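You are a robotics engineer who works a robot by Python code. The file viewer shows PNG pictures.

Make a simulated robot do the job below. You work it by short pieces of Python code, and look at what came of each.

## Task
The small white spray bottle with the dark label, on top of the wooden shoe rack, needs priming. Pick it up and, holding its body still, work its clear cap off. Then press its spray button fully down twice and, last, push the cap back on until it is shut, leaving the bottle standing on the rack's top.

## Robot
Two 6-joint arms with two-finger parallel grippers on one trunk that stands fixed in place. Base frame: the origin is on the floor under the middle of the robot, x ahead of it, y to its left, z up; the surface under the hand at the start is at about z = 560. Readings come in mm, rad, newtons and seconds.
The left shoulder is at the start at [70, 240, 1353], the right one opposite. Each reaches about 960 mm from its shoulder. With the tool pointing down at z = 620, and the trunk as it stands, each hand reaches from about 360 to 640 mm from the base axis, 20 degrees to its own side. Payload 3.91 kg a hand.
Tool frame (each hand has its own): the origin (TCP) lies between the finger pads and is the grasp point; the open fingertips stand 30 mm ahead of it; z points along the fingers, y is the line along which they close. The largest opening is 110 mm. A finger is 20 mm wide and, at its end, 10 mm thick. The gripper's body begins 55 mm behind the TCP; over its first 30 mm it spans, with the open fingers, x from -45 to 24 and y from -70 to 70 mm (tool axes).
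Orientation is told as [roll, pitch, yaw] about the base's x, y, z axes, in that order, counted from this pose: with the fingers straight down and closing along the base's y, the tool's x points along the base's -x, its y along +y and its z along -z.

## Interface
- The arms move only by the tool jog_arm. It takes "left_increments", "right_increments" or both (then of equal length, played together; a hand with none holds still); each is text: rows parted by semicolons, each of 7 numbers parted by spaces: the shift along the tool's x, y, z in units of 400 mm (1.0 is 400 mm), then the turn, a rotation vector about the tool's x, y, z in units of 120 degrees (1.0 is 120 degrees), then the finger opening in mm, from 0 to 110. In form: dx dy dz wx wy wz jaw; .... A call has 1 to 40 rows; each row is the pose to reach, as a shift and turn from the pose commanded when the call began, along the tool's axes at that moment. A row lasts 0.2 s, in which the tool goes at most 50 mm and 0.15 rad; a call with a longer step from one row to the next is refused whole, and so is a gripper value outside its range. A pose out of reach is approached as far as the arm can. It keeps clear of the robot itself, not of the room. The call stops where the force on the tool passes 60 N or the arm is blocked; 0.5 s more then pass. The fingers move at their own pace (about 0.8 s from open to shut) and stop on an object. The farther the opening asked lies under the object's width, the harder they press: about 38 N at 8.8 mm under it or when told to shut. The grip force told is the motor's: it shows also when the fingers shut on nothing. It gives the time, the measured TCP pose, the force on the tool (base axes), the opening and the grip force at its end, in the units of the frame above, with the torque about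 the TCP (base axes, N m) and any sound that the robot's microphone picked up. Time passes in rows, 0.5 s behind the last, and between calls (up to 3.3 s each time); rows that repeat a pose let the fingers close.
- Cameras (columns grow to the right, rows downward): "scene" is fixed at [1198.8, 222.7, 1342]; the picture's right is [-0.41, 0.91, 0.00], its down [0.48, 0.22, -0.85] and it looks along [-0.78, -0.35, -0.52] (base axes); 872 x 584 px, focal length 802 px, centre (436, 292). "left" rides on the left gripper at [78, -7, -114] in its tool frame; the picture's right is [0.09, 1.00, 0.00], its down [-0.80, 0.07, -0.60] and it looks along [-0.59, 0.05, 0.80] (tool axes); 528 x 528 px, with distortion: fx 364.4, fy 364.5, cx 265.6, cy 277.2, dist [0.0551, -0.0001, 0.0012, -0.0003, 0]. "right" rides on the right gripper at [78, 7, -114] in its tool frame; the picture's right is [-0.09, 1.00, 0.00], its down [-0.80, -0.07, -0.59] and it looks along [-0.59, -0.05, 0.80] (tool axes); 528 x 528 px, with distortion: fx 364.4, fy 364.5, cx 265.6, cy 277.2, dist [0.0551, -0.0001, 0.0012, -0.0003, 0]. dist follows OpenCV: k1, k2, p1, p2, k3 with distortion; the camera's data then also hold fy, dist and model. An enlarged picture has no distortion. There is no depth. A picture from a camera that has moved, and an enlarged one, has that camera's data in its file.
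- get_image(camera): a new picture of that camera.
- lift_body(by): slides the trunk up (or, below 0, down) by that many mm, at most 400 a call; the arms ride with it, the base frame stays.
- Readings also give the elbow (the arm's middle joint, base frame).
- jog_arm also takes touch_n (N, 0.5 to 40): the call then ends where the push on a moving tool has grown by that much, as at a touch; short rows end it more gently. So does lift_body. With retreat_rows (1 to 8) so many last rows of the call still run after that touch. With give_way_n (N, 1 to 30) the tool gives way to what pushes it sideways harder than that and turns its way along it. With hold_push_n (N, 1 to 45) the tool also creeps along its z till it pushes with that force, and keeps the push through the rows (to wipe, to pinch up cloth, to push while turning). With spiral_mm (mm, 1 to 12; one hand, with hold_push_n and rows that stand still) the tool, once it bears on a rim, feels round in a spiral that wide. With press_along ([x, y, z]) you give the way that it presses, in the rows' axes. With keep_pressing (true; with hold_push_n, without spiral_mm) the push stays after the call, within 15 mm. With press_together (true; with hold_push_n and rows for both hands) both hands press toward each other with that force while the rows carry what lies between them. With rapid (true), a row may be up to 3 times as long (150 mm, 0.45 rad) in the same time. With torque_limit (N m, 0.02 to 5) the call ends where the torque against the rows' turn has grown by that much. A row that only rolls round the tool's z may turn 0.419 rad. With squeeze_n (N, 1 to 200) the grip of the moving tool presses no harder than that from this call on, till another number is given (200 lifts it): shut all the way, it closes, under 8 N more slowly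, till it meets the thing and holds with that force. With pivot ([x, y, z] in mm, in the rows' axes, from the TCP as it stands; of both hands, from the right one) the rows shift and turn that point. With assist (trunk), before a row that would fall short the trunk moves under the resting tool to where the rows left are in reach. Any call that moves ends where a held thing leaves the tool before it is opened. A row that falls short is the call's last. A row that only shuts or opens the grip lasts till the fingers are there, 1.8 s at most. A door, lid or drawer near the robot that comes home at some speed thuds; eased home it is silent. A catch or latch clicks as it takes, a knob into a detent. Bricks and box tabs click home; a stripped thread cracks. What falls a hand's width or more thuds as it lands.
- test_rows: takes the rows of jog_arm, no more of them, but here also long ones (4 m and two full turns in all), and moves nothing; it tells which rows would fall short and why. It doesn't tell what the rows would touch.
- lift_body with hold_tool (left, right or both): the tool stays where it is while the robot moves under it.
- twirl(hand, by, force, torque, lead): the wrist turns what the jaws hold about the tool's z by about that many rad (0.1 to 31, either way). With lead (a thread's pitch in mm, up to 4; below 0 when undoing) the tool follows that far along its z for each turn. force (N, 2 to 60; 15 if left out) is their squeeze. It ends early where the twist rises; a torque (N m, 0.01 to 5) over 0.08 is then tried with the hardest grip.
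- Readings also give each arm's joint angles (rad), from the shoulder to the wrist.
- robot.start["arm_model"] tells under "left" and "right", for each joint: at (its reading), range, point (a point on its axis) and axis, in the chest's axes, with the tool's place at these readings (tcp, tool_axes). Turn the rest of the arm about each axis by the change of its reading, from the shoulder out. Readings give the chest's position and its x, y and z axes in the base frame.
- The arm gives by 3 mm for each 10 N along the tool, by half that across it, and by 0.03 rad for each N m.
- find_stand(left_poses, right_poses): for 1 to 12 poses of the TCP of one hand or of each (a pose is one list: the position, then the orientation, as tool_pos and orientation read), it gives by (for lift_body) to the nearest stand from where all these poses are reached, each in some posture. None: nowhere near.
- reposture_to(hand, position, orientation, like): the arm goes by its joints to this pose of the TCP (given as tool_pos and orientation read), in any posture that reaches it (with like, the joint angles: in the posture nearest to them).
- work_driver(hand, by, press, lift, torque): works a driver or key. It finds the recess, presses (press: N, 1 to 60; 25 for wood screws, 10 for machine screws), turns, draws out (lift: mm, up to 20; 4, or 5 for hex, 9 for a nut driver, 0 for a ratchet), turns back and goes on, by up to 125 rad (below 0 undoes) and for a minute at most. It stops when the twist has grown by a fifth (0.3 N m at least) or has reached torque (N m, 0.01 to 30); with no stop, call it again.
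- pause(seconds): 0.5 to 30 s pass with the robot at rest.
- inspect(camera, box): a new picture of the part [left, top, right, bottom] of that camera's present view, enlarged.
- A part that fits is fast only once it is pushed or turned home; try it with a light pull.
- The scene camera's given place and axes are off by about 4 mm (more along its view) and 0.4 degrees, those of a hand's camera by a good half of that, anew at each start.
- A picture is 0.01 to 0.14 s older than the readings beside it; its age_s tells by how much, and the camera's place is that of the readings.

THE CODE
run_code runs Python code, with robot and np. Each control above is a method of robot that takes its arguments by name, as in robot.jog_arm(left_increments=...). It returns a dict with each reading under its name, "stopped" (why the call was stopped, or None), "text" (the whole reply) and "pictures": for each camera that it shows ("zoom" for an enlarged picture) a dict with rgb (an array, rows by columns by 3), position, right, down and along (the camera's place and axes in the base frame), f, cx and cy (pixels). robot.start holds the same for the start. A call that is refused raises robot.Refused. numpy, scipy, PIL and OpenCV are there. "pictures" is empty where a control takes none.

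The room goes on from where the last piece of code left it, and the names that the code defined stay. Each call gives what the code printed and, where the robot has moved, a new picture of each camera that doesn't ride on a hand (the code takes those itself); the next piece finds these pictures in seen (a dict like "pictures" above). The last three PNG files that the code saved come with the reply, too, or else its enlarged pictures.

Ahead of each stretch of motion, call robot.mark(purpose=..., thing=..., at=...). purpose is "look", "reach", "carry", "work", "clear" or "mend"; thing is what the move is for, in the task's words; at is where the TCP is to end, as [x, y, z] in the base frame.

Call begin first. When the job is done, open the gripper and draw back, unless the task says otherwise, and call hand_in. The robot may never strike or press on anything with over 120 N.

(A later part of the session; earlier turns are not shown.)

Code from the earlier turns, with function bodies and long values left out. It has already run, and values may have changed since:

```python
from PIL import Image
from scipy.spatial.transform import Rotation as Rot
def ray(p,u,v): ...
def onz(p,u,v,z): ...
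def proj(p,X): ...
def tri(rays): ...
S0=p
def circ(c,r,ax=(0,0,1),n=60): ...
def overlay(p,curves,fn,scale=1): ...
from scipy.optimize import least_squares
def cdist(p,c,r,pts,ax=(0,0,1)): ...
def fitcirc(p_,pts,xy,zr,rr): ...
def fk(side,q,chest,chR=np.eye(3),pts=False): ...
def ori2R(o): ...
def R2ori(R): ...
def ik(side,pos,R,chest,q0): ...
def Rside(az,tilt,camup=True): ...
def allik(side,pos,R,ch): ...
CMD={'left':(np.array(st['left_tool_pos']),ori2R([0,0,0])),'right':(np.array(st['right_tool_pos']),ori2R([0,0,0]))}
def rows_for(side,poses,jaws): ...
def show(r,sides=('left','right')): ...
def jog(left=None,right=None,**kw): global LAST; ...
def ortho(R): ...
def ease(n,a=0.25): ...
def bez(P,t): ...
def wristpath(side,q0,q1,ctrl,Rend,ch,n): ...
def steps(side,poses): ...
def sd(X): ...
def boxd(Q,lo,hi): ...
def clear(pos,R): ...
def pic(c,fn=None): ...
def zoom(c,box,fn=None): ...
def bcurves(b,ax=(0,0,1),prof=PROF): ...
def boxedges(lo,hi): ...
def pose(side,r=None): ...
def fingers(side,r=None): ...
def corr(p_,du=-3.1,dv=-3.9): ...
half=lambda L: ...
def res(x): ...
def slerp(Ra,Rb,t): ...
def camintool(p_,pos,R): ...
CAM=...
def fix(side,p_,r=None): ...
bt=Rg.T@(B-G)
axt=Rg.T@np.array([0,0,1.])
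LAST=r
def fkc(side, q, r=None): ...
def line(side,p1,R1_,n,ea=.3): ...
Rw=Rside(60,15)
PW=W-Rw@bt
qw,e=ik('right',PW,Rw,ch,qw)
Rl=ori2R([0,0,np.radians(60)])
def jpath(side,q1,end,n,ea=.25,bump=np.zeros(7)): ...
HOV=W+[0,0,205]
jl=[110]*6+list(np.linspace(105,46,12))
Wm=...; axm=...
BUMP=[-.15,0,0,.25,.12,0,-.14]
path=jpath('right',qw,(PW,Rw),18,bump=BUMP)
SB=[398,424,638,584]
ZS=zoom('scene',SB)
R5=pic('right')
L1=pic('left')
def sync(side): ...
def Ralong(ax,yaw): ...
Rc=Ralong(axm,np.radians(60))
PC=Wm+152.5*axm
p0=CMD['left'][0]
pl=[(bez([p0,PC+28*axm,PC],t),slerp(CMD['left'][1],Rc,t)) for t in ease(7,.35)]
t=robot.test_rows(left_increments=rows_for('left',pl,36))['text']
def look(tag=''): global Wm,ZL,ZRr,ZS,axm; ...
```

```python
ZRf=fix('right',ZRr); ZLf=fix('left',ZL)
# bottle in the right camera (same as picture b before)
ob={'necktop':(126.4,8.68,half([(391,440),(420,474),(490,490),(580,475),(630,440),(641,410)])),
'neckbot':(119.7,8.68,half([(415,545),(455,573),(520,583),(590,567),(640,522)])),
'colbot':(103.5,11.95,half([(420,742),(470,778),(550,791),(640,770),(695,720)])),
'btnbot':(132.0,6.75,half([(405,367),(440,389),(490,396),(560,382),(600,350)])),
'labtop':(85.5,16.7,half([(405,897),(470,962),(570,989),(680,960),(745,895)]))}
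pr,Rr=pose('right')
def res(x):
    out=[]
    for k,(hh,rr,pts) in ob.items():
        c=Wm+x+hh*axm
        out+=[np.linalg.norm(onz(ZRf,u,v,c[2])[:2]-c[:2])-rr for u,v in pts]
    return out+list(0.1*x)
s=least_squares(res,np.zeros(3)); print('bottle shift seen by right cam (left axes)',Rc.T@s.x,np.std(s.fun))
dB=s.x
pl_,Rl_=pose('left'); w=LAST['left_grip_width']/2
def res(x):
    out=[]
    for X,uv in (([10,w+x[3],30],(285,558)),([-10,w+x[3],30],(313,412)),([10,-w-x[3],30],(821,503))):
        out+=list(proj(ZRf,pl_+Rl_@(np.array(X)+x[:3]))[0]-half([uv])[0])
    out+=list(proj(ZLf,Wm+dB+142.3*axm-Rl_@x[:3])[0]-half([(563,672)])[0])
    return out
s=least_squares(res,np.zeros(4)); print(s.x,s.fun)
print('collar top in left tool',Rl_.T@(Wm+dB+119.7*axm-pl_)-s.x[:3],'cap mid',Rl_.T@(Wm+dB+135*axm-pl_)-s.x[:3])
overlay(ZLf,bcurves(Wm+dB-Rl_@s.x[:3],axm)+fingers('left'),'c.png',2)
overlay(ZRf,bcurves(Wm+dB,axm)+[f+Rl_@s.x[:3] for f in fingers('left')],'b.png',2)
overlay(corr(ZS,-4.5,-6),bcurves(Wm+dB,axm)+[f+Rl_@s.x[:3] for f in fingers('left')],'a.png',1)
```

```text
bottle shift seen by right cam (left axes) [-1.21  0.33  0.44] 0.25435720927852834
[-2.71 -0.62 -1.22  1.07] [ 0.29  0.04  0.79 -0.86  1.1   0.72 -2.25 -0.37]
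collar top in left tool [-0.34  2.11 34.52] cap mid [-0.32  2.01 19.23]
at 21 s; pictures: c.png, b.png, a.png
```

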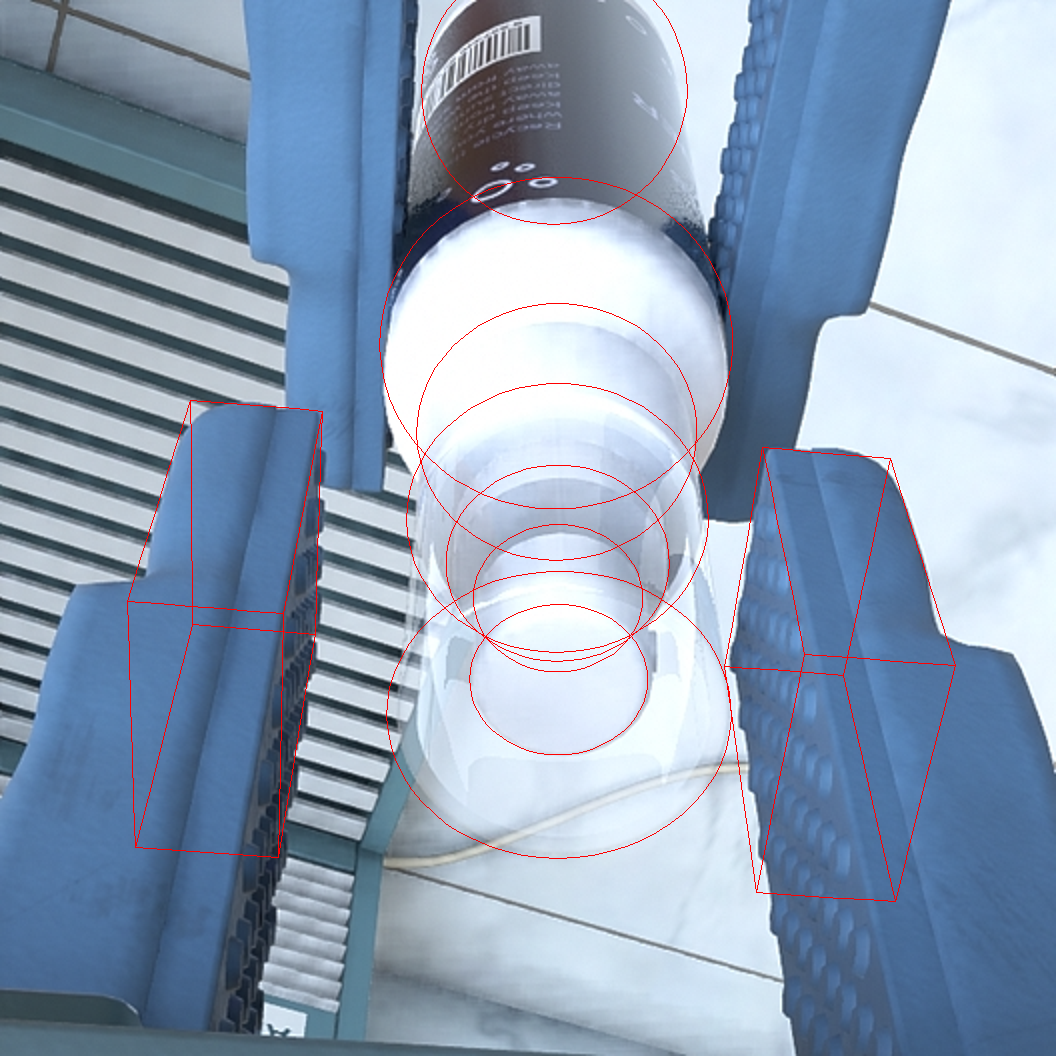

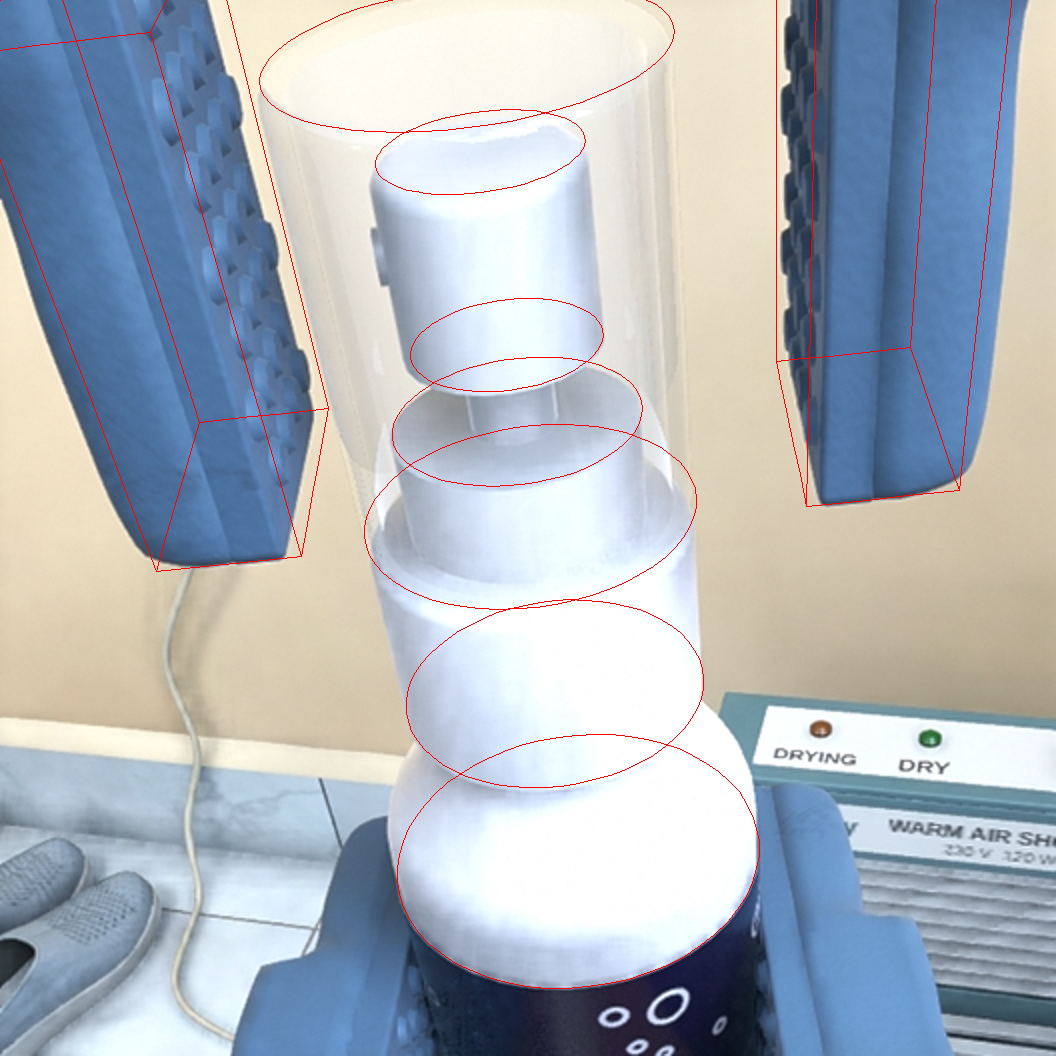

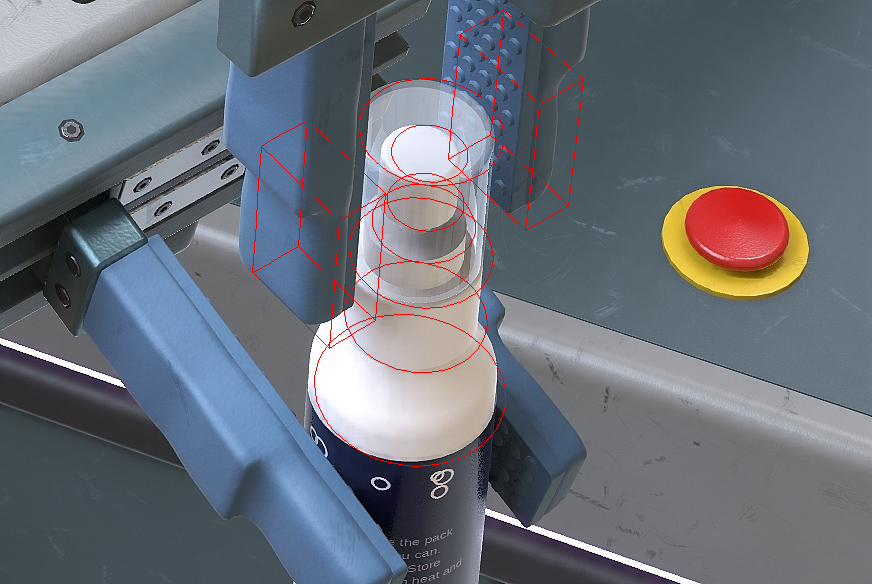

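```python
sync('left'); p0,Rc0=CMD['left']
PC=p0+Rc0@[-1.6,2.1,1.3]; Rc=slerp(Rc0,Ralong(axm,np.radians(60)),.6)
robot.mark(purpose='reach',thing='clear cap',at=PC.tolist())
r=jog(left=([(PC,Rc),(PC,Rc)],[31,0]),squeeze_n=25)
look()
```

```text
t 22.0 stopped: None chest [4.5, -0.4, 1263.1]
  left pos [689.9, 81.7, 802.8] ori [-0.008, 0.007, 1.051] F [2.4, -0.4, 0.7] M [-0.05, -0.03, 0.01] w 24.2 ff 22.7 q [0.661, -0.262, 0.0, 1.04, -0.199, -1.705, 1.185]
  right pos [685.6, 73.5, 719.5] ori [0.021, 1.306, -2.074] F [-1.9, 1.2, -1.1] M [-0.1, -0.09, -0.01] w 31.8 ff 37.9 q [0.463, -0.225, 0.0, 0.735, 1.321, -0.827, 1.316]
  | left joints allow a turn about the tool's z of: [4.189, -1.745]
bottle base in left tool [  0.66   0.47 153.4 ] collar top [ 1.14  0.17 33.7 ] axis [   4.04   -2.52 -999.99]
at 22 s; pictures: scene, a.png, b.png, c.png
```

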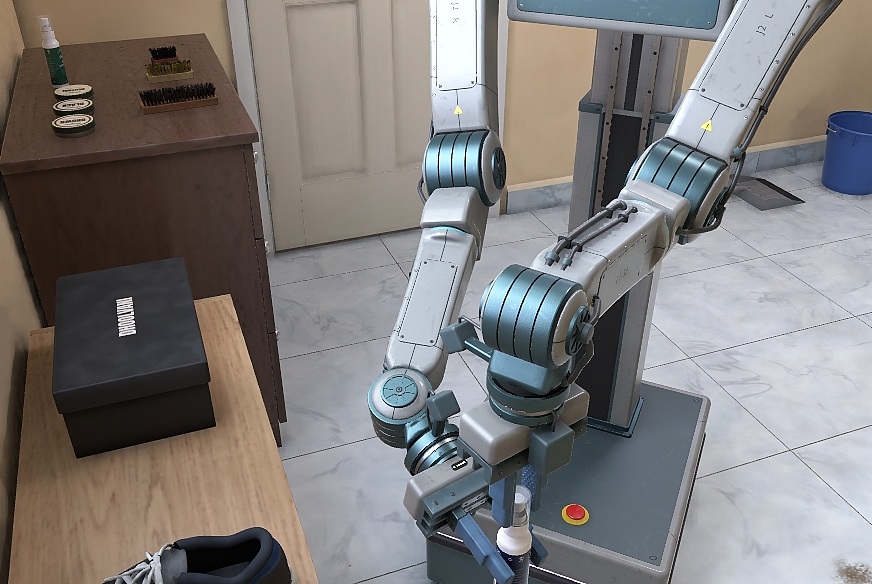

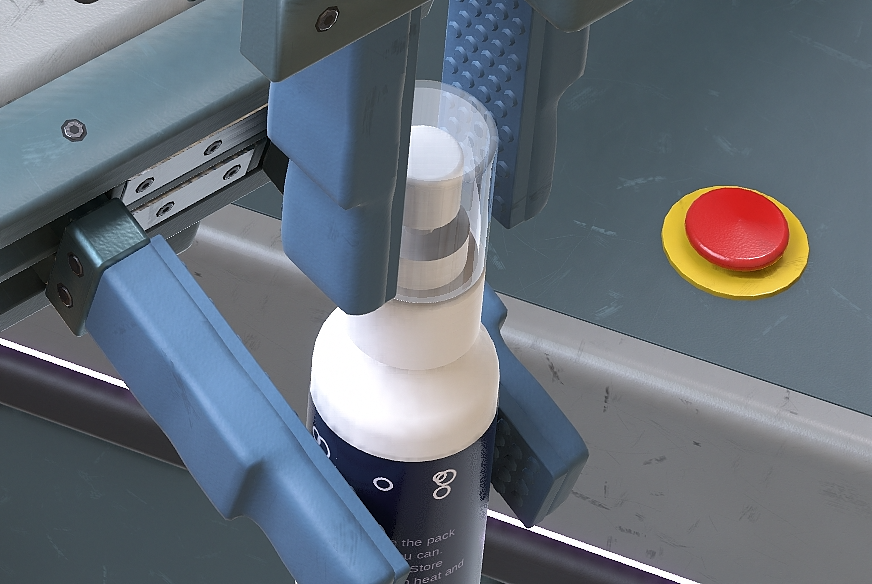

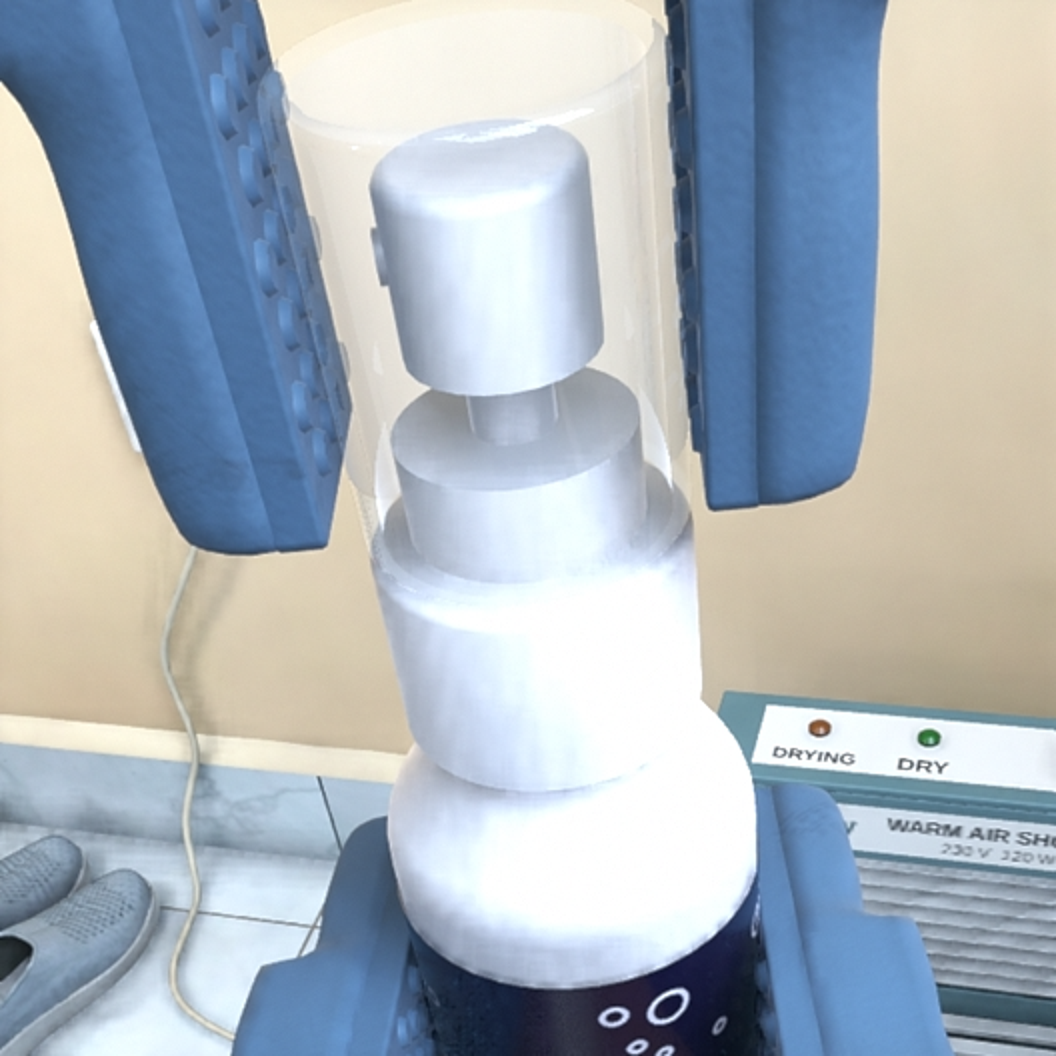

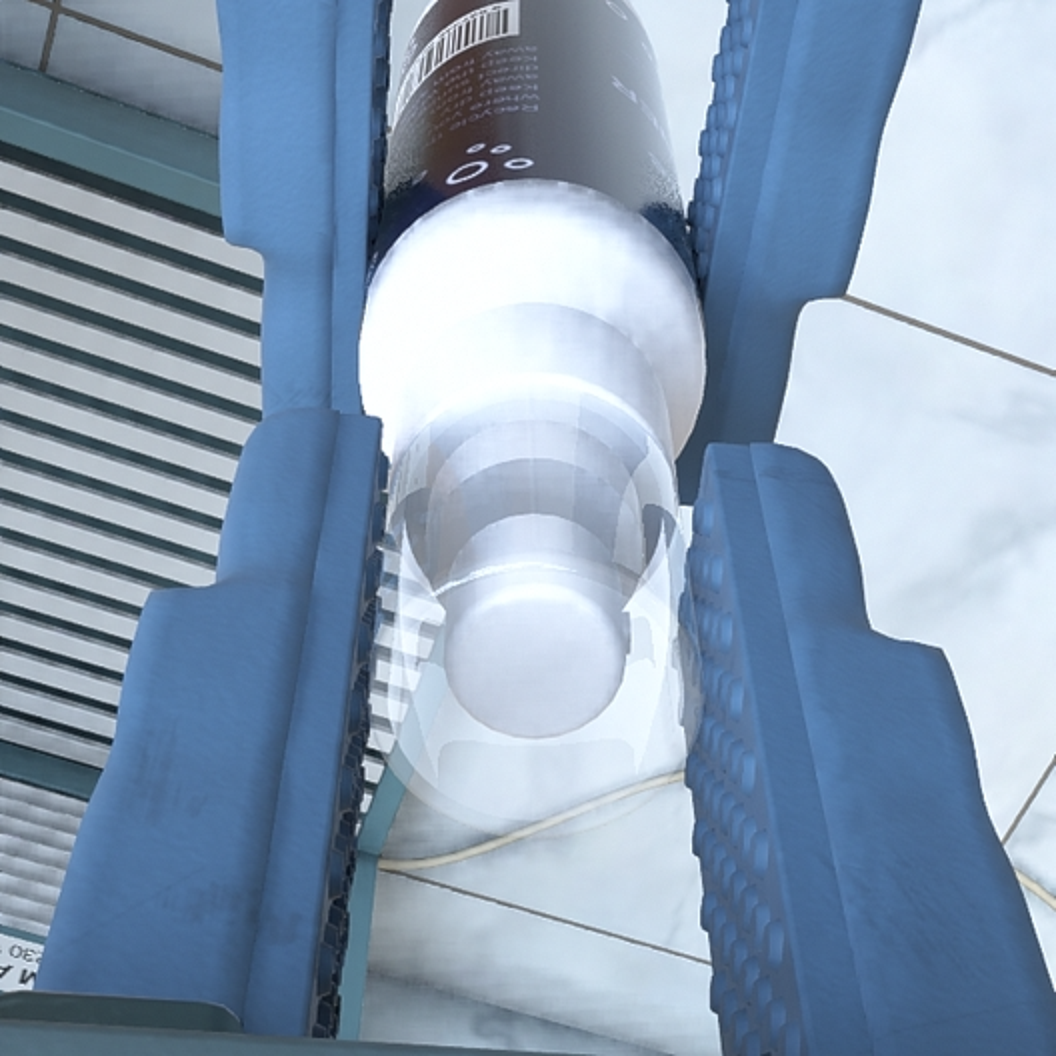

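```python
REF=dict(r=LAST,ZR=ZRr,ZL=ZL,ZS=ZS)
PC0=PC+Rc@[0.3,-0.6,0]   # unloaded seat pose in commanded coordinates
def capat(up,dx=0,dy=0,tw=0): return (PC0+up*axm0+Rc@[dx,dy,0],Rot.from_rotvec(axm0*tw).as_matrix()@Rc)
axm0=axm.copy()
robot.mark(purpose='work',thing='clear cap',at=capat(32)[0].tolist())
r=jog(left=([capat(8*t,tw=-0.2*t) for t in np.linspace(0,1,7)[1:]],0))
look()
```

```text
t 23.8 stopped: None chest [4.5, -0.3, 1263.1]
  left pos [689.3, 81.4, 808.6] ori [-0.004, 0.007, 0.853] F [1.0, -0.5, 1.1] M [0.0, 0.03, -0.02] w 24.2 ff 21.8 q [0.668, -0.264, 0.0, 1.045, -0.201, -1.724, 0.986]
  right pos [685.9, 73.1, 719.7] ori [-0.005, 1.314, -2.099] F [0.5, -0.7, -0.6] M [0.01, -0.01, 0.0] w 31.8 ff 37.8 q [0.464, -0.225, 0.0, 0.73, 1.33, -0.831, 1.316]
  | left joints allow a turn about the tool's z of: [3.84, -1.92]
  | heard: pop
bottle base in left tool [ -0.53  -0.61 158.93] collar top [ 0.86 -1.36 39.25] axis [  11.67   -6.21 -999.91]
at 24 s; pictures: scene, a.png, b.png, c.png
```

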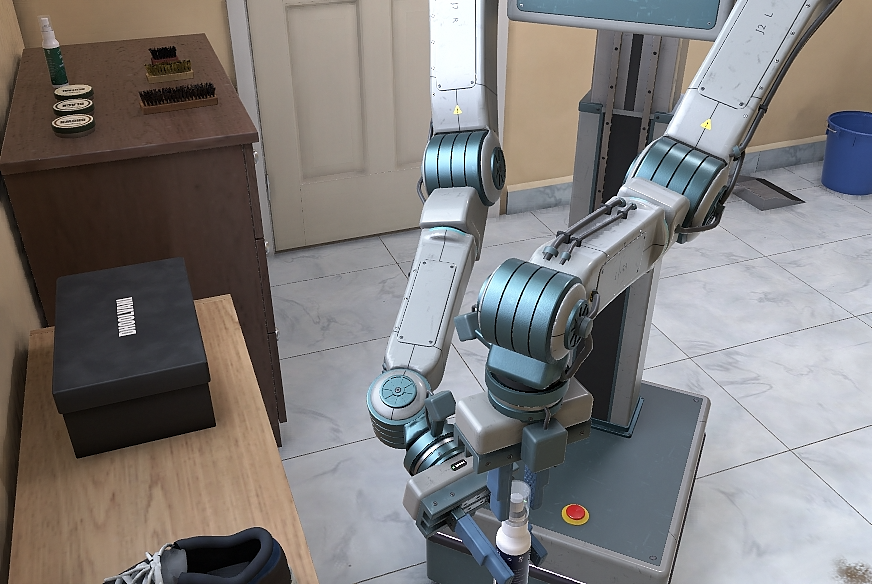

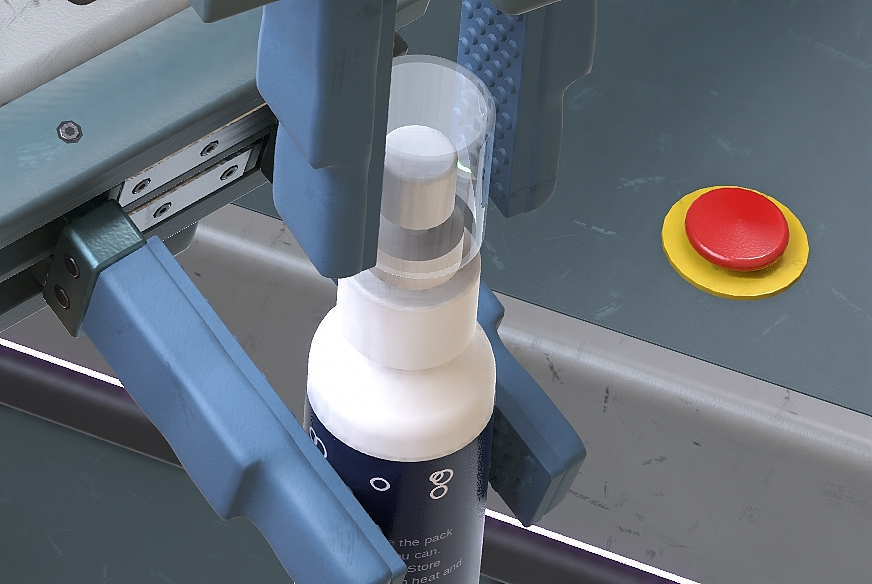

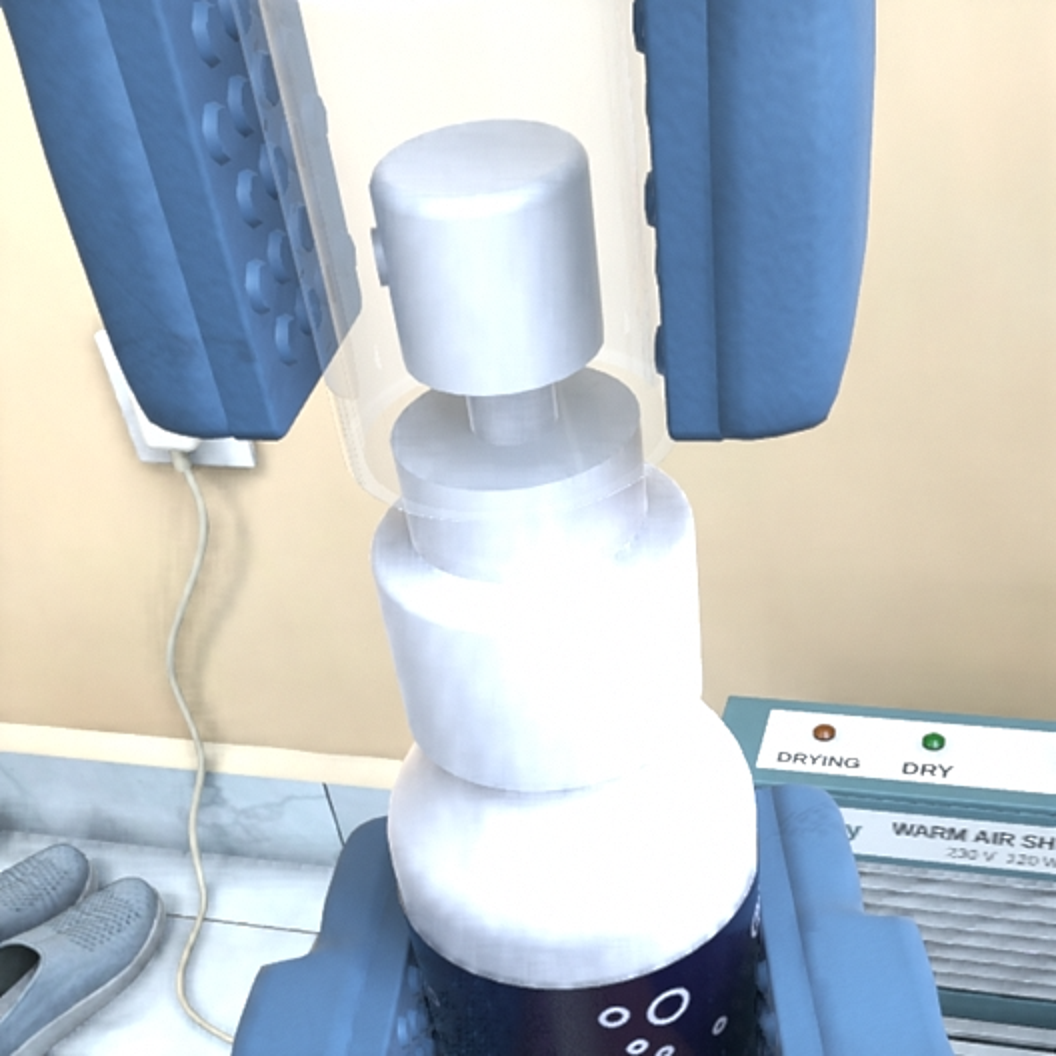

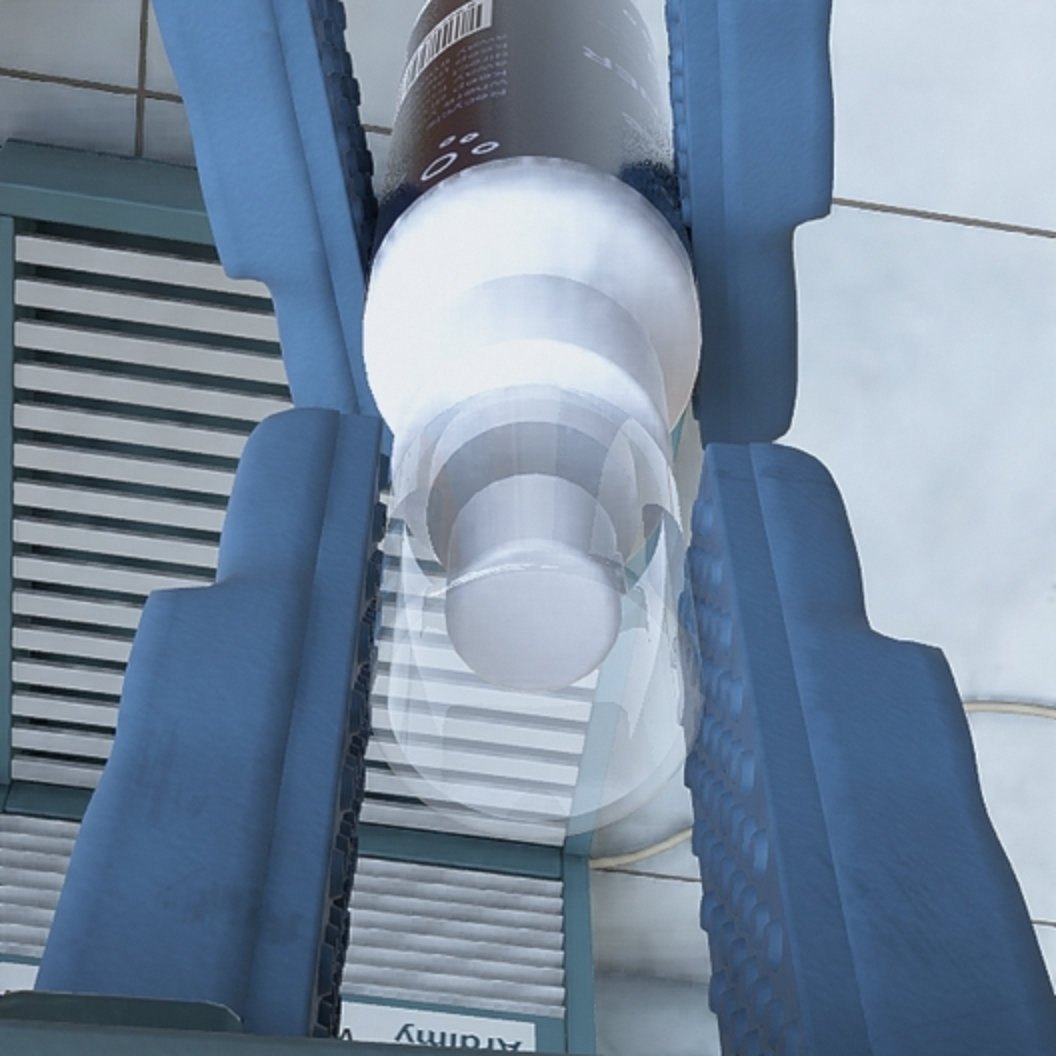

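```python
REF2=dict(r=LAST,ZR=ZRr,ZL=ZL,ZS=ZS)
robot.mark(purpose='work',thing='clear cap',at=capat(42)[0].tolist())
r=jog(left=([capat(u,tw=w_,dy=-.3) for u,w_ in ((12,-.18),(20,-.13),(29,-.08),(37,-.03),(42,0))],0))
robot.mark(purpose='reach',thing='spray button',at=capat(26,dy=-20.3)[0].tolist())
r=jog(left=([capat(u,dy=y_) for u,y_ in ((43,-5),(41,-13),(36,-19),(30,-20.3),(26,-20.3))],0))
look()
```

```text
t 25.2 stopped: None chest [4.5, -0.3, 1263.1]
  left pos [691.4, 80.4, 841.5] ori [-0.004, 0.004, 1.051] F [-0.4, -0.4, -0.3] M [0.0, -0.01, 0.01] w 24.2 ff 22.0 q [0.682, -0.272, 0.0, 1.112, -0.211, -1.803, 1.175]
  right pos [685.9, 73.2, 719.7] ori [-0.007, 1.312, -2.101] F [0.9, -0.4, -0.9] M [0.01, 0.0, 0.02] w 31.8 ff 37.7 q [0.464, -0.225, 0.0, 0.73, 1.33, -0.831, 1.316]
  | left joints allow a turn about the tool's z of: [4.189, -1.745]
t 26.5 stopped: None chest [4.6, -0.4, 1263.1]
  left pos [706.0, 68.7, 827.0] ori [-0.004, 0.004, 1.051] F [-0.5, -0.3, -0.8] M [0.01, 0.02, -0.01] w 24.2 ff 22.6 q [0.733, -0.276, 0.0, 0.976, -0.201, -1.721, 1.206]
  right pos [685.9, 73.1, 719.7] ori [-0.008, 1.31, -2.101] F [0.0, -0.4, -0.1] M [0.01, -0.04, 0.01] w 31.8 ff 37.9 q [0.464, -0.225, 0.0, 0.731, 1.328, -0.831, 1.316]
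  | left joints allow a turn about the tool's z of: [4.189, -1.745]
bottle base in left tool [ -2.34  20.46 177.27] collar top [-1.74 19.74 57.58] axis [   5.02   -6.06 -999.97]
at 27 s; pictures: scene, a.png, b.png, c.png
```

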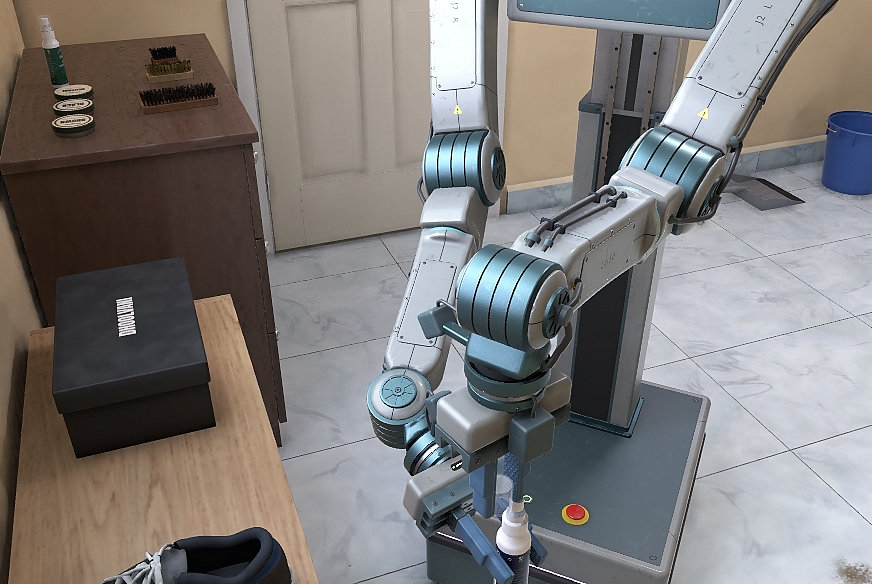

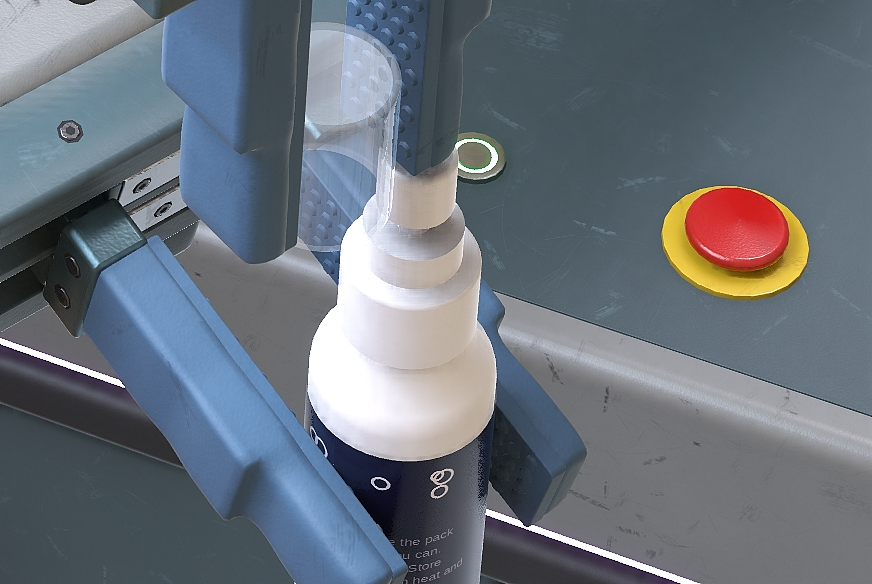

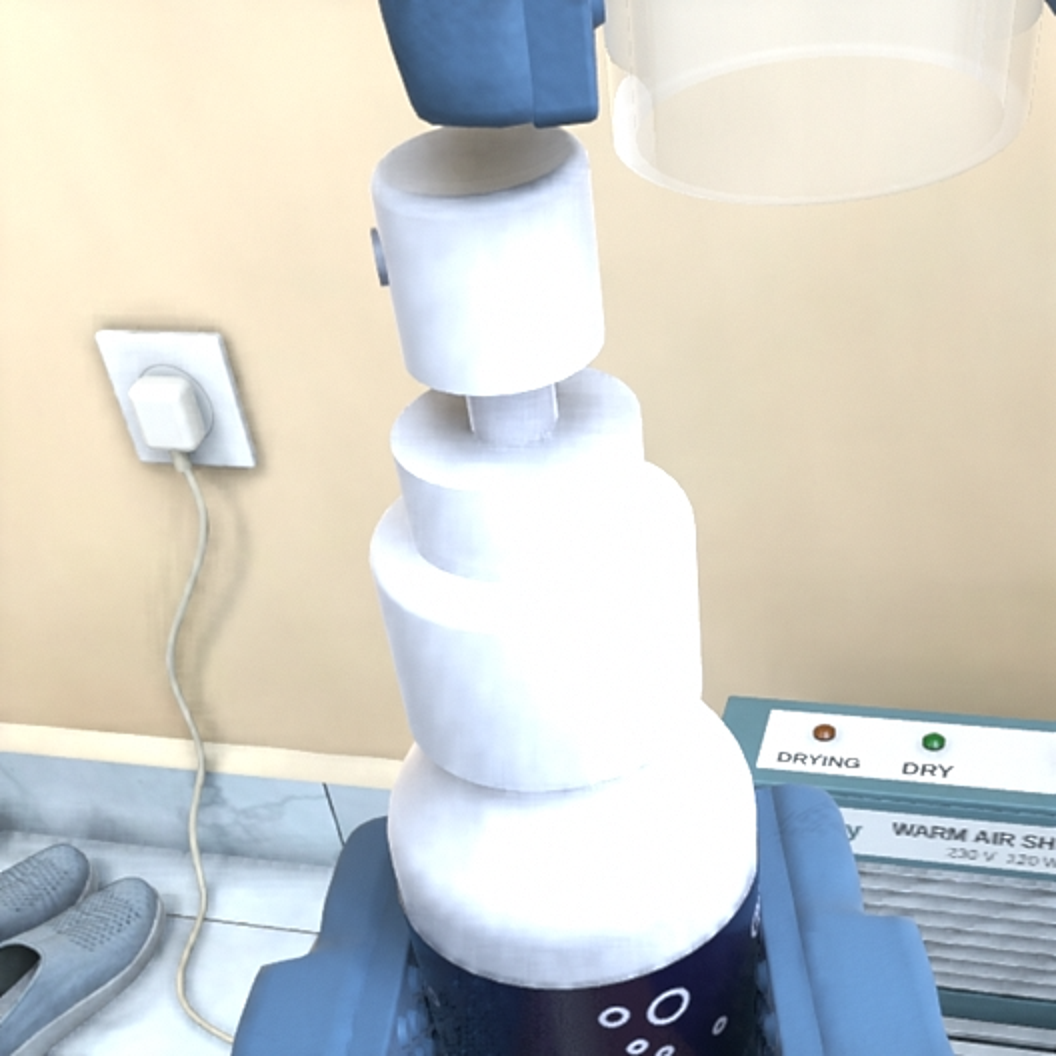

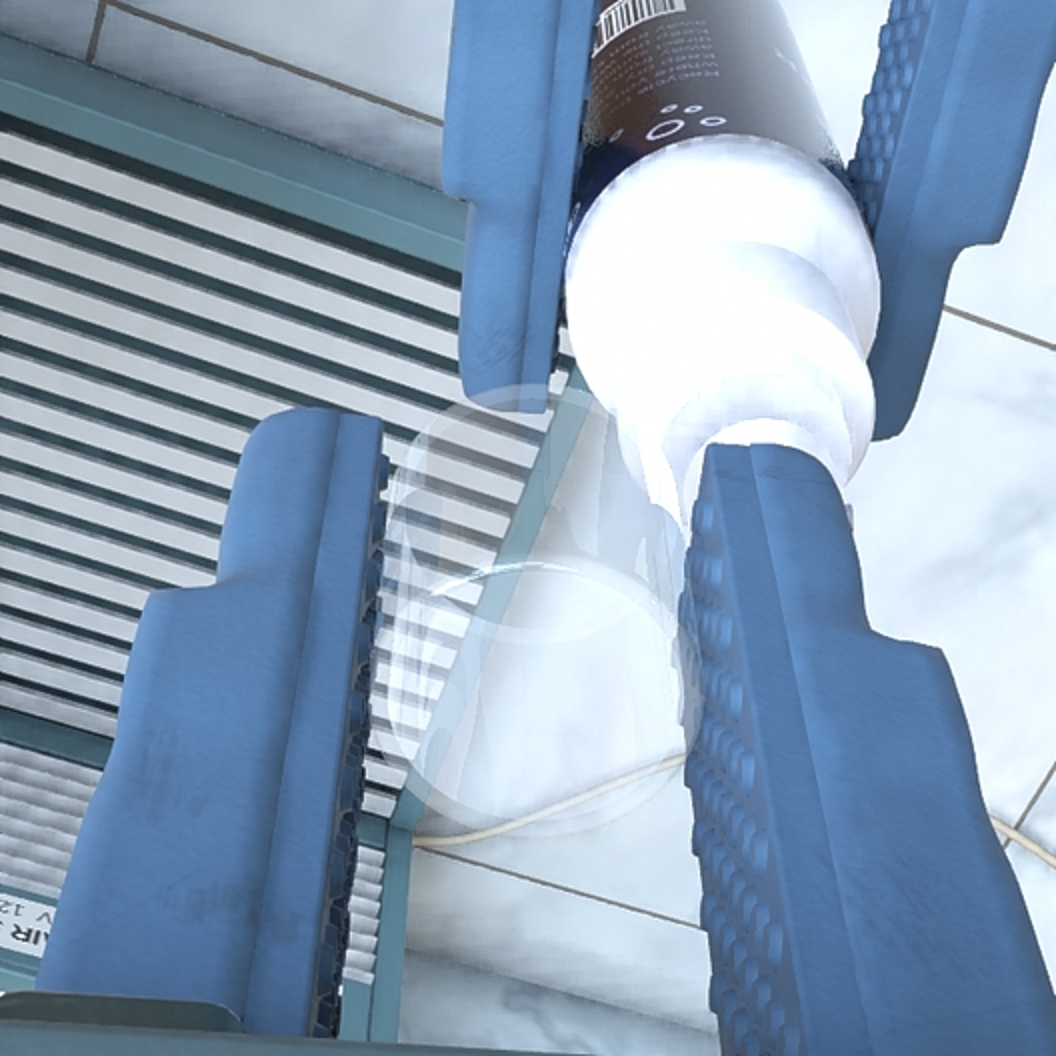

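```python
robot.mark(purpose='work',thing='spray button',at=capat(8,dy=-20.3)[0].tolist())
r=jog(left=([capat(u,dy=-20.3) for u in (23,20,17,14,11,8)],0),touch_n=25)
look()
```

```text
t 28.1 stopped: None chest [4.7, -0.4, 1263.1]
  left pos [706.3, 69.2, 814.6] ori [0.003, 0.004, 1.049] F [-1.0, -0.1, 10.9] M [0.07, 0.2, 0.05] w 24.2 ff 22.6 q [0.735, -0.271, 0.0, 0.942, -0.197, -1.693, 1.21]
  right pos [684.5, 73.7, 715.8] ori [-0.024, 1.304, -2.118] F [1.0, 0.8, -11.7] M [-0.07, 0.19, 0.01] w 31.8 ff 37.9 q [0.468, -0.225, 0.0, 0.721, 1.328, -0.827, 1.318]
  | left joints allow a turn about the tool's z of: [4.189, -1.745]
bottle base in left tool [ -1.09  21.06 168.97] collar top [-1.2  20.66 49.27] axis [  -0.91   -3.34 -999.99]
at 28 s; pictures: scene, a.png, b.png, c.png
```

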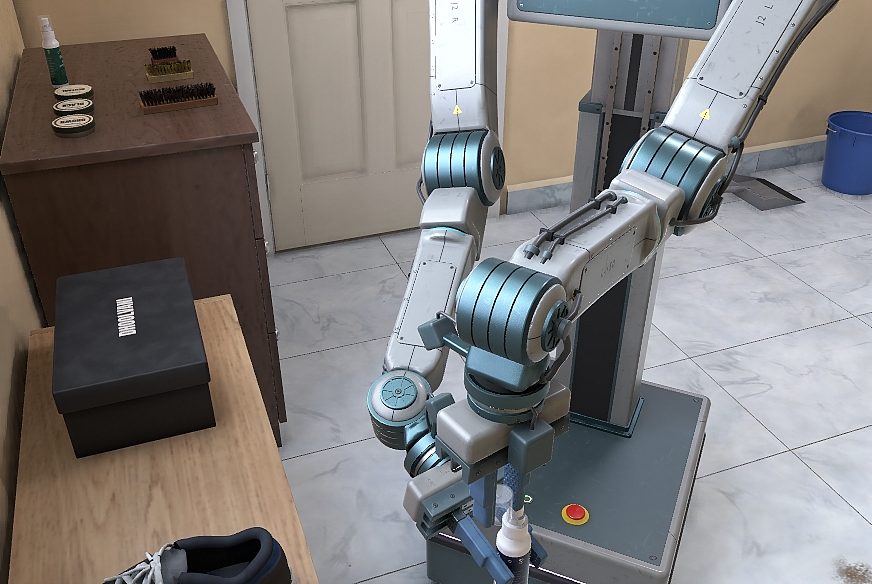

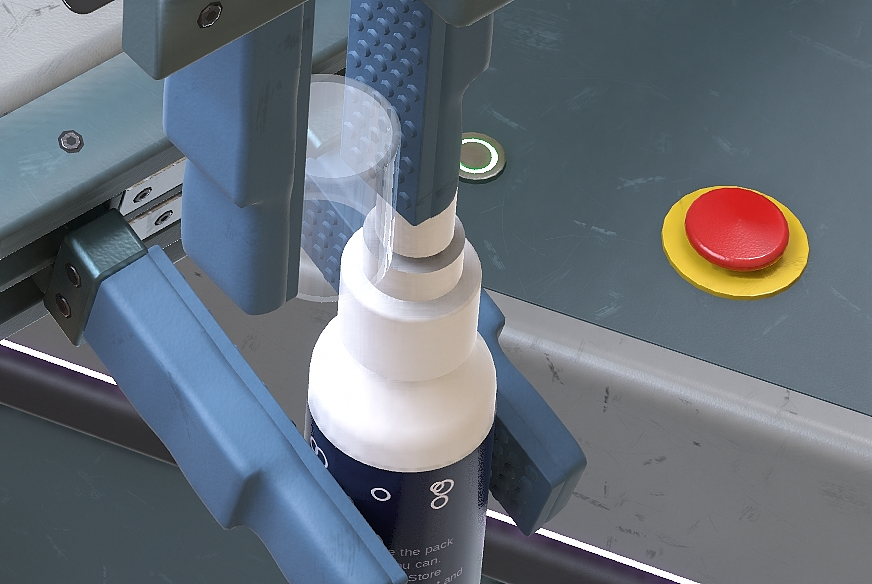

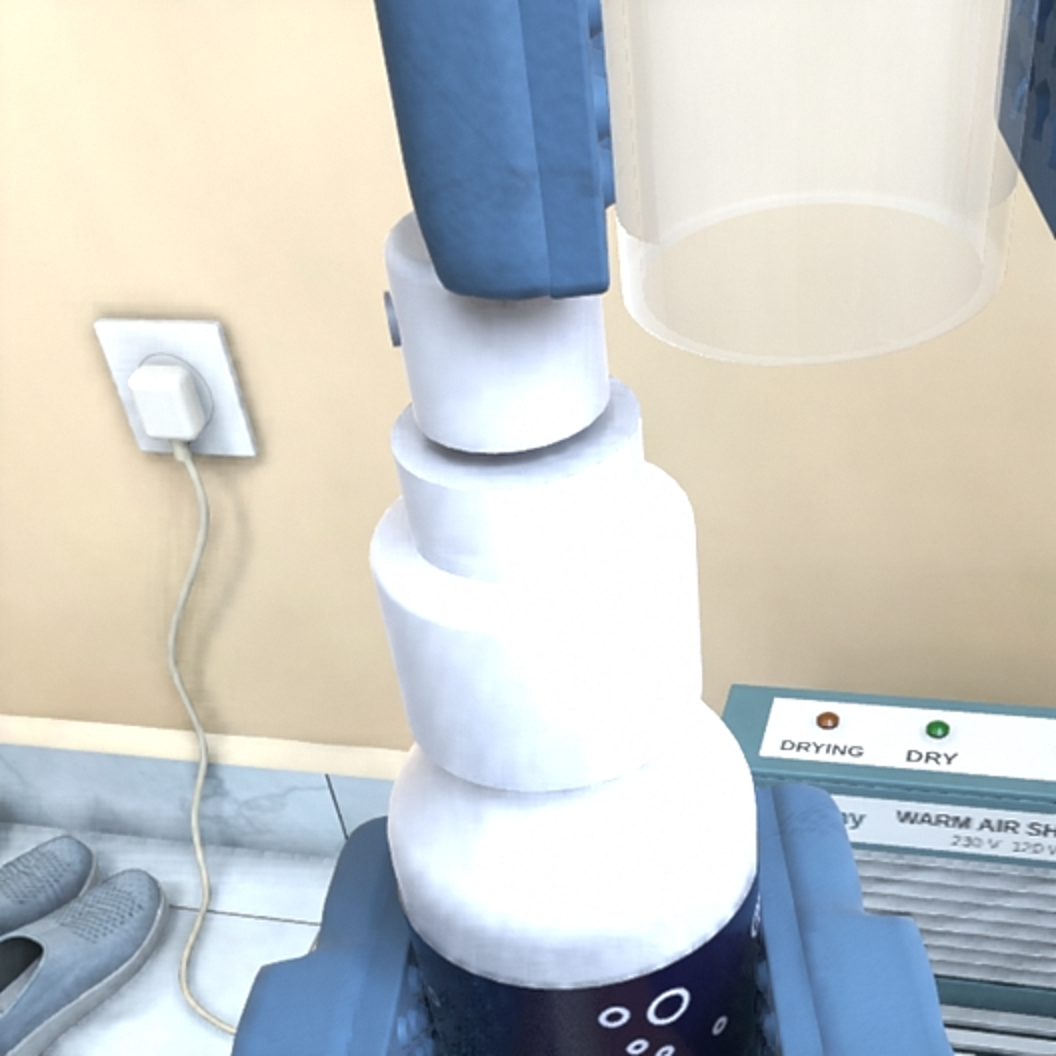

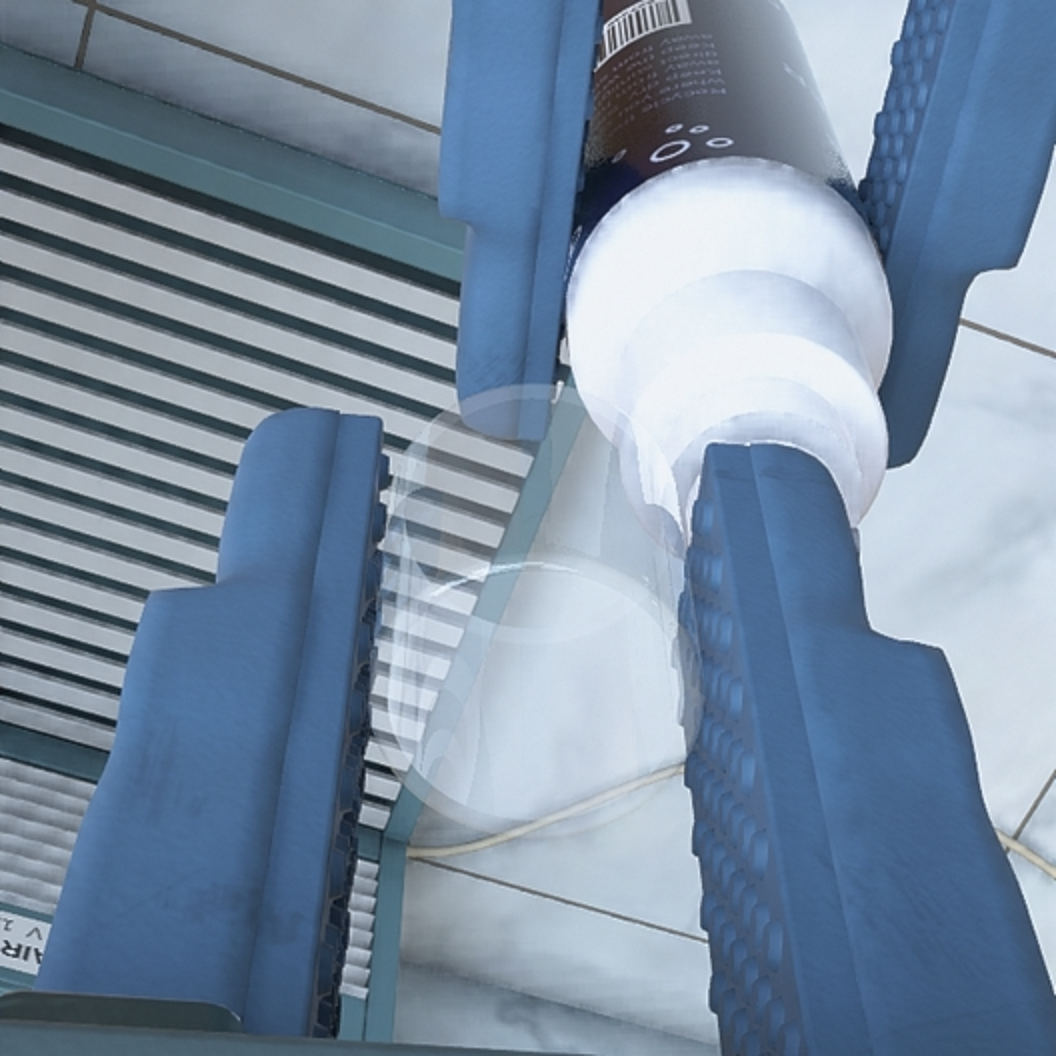

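```python
def btn_edge(Z):
    g=Z['rgb'].astype(float).mean(2)[:,250:260].mean(1); d=np.diff(g[190:245]); return 190+np.argmin(d)
def nozzle(Z):
    g=Z['rgb'].astype(float)[100:200,180:204]; m=g[:,:,0]<165; ys,xs=np.nonzero(m[5:]); return (105+ys.mean() if len(ys) else None,len(ys))
print(btn_edge(ZRr),nozzle(ZRr))
robot.mark(purpose='work',thing='spray button',at=capat(2,dy=-20.3)[0].tolist())
r=jog(left=([capat(u,dy=-20.3) for u in (6,4,2)],0),touch_n=18)
look(); print(btn_edge(ZRr),nozzle(ZRr))
```

```text
225 (np.float64(160.56382978723406), 94)
t 29.2 stopped: None chest [4.6, -0.4, 1263.1]
  left pos [707.4, 69.3, 811.0] ori [0.003, 0.005, 1.05] F [-4.2, 0.2, 18.4] M [0.15, 0.42, 0.03] w 24.2 ff 22.7 q [0.738, -0.269, 0.0, 0.927, -0.195, -1.684, 1.211]
  right pos [685.9, 73.2, 714.0] ori [-0.042, 1.296, -2.137] F [4.3, 0.7, -19.5] M [-0.15, 0.4, 0.0] w 31.8 ff 37.8 q [0.471, -0.223, 0.0, 0.712, 1.323, -0.826, 1.323]
  | left joints allow a turn about the tool's z of: [4.189, -1.745]
bottle base in left tool [ -0.36  20.85 167.22] collar top [-1.28 19.84 47.53] axis [  -7.71   -8.46 -999.93]
233 (np.float64(167.0796460176991), 113)
at 29 s; pictures: scene, a.png, b.png, c.png
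```

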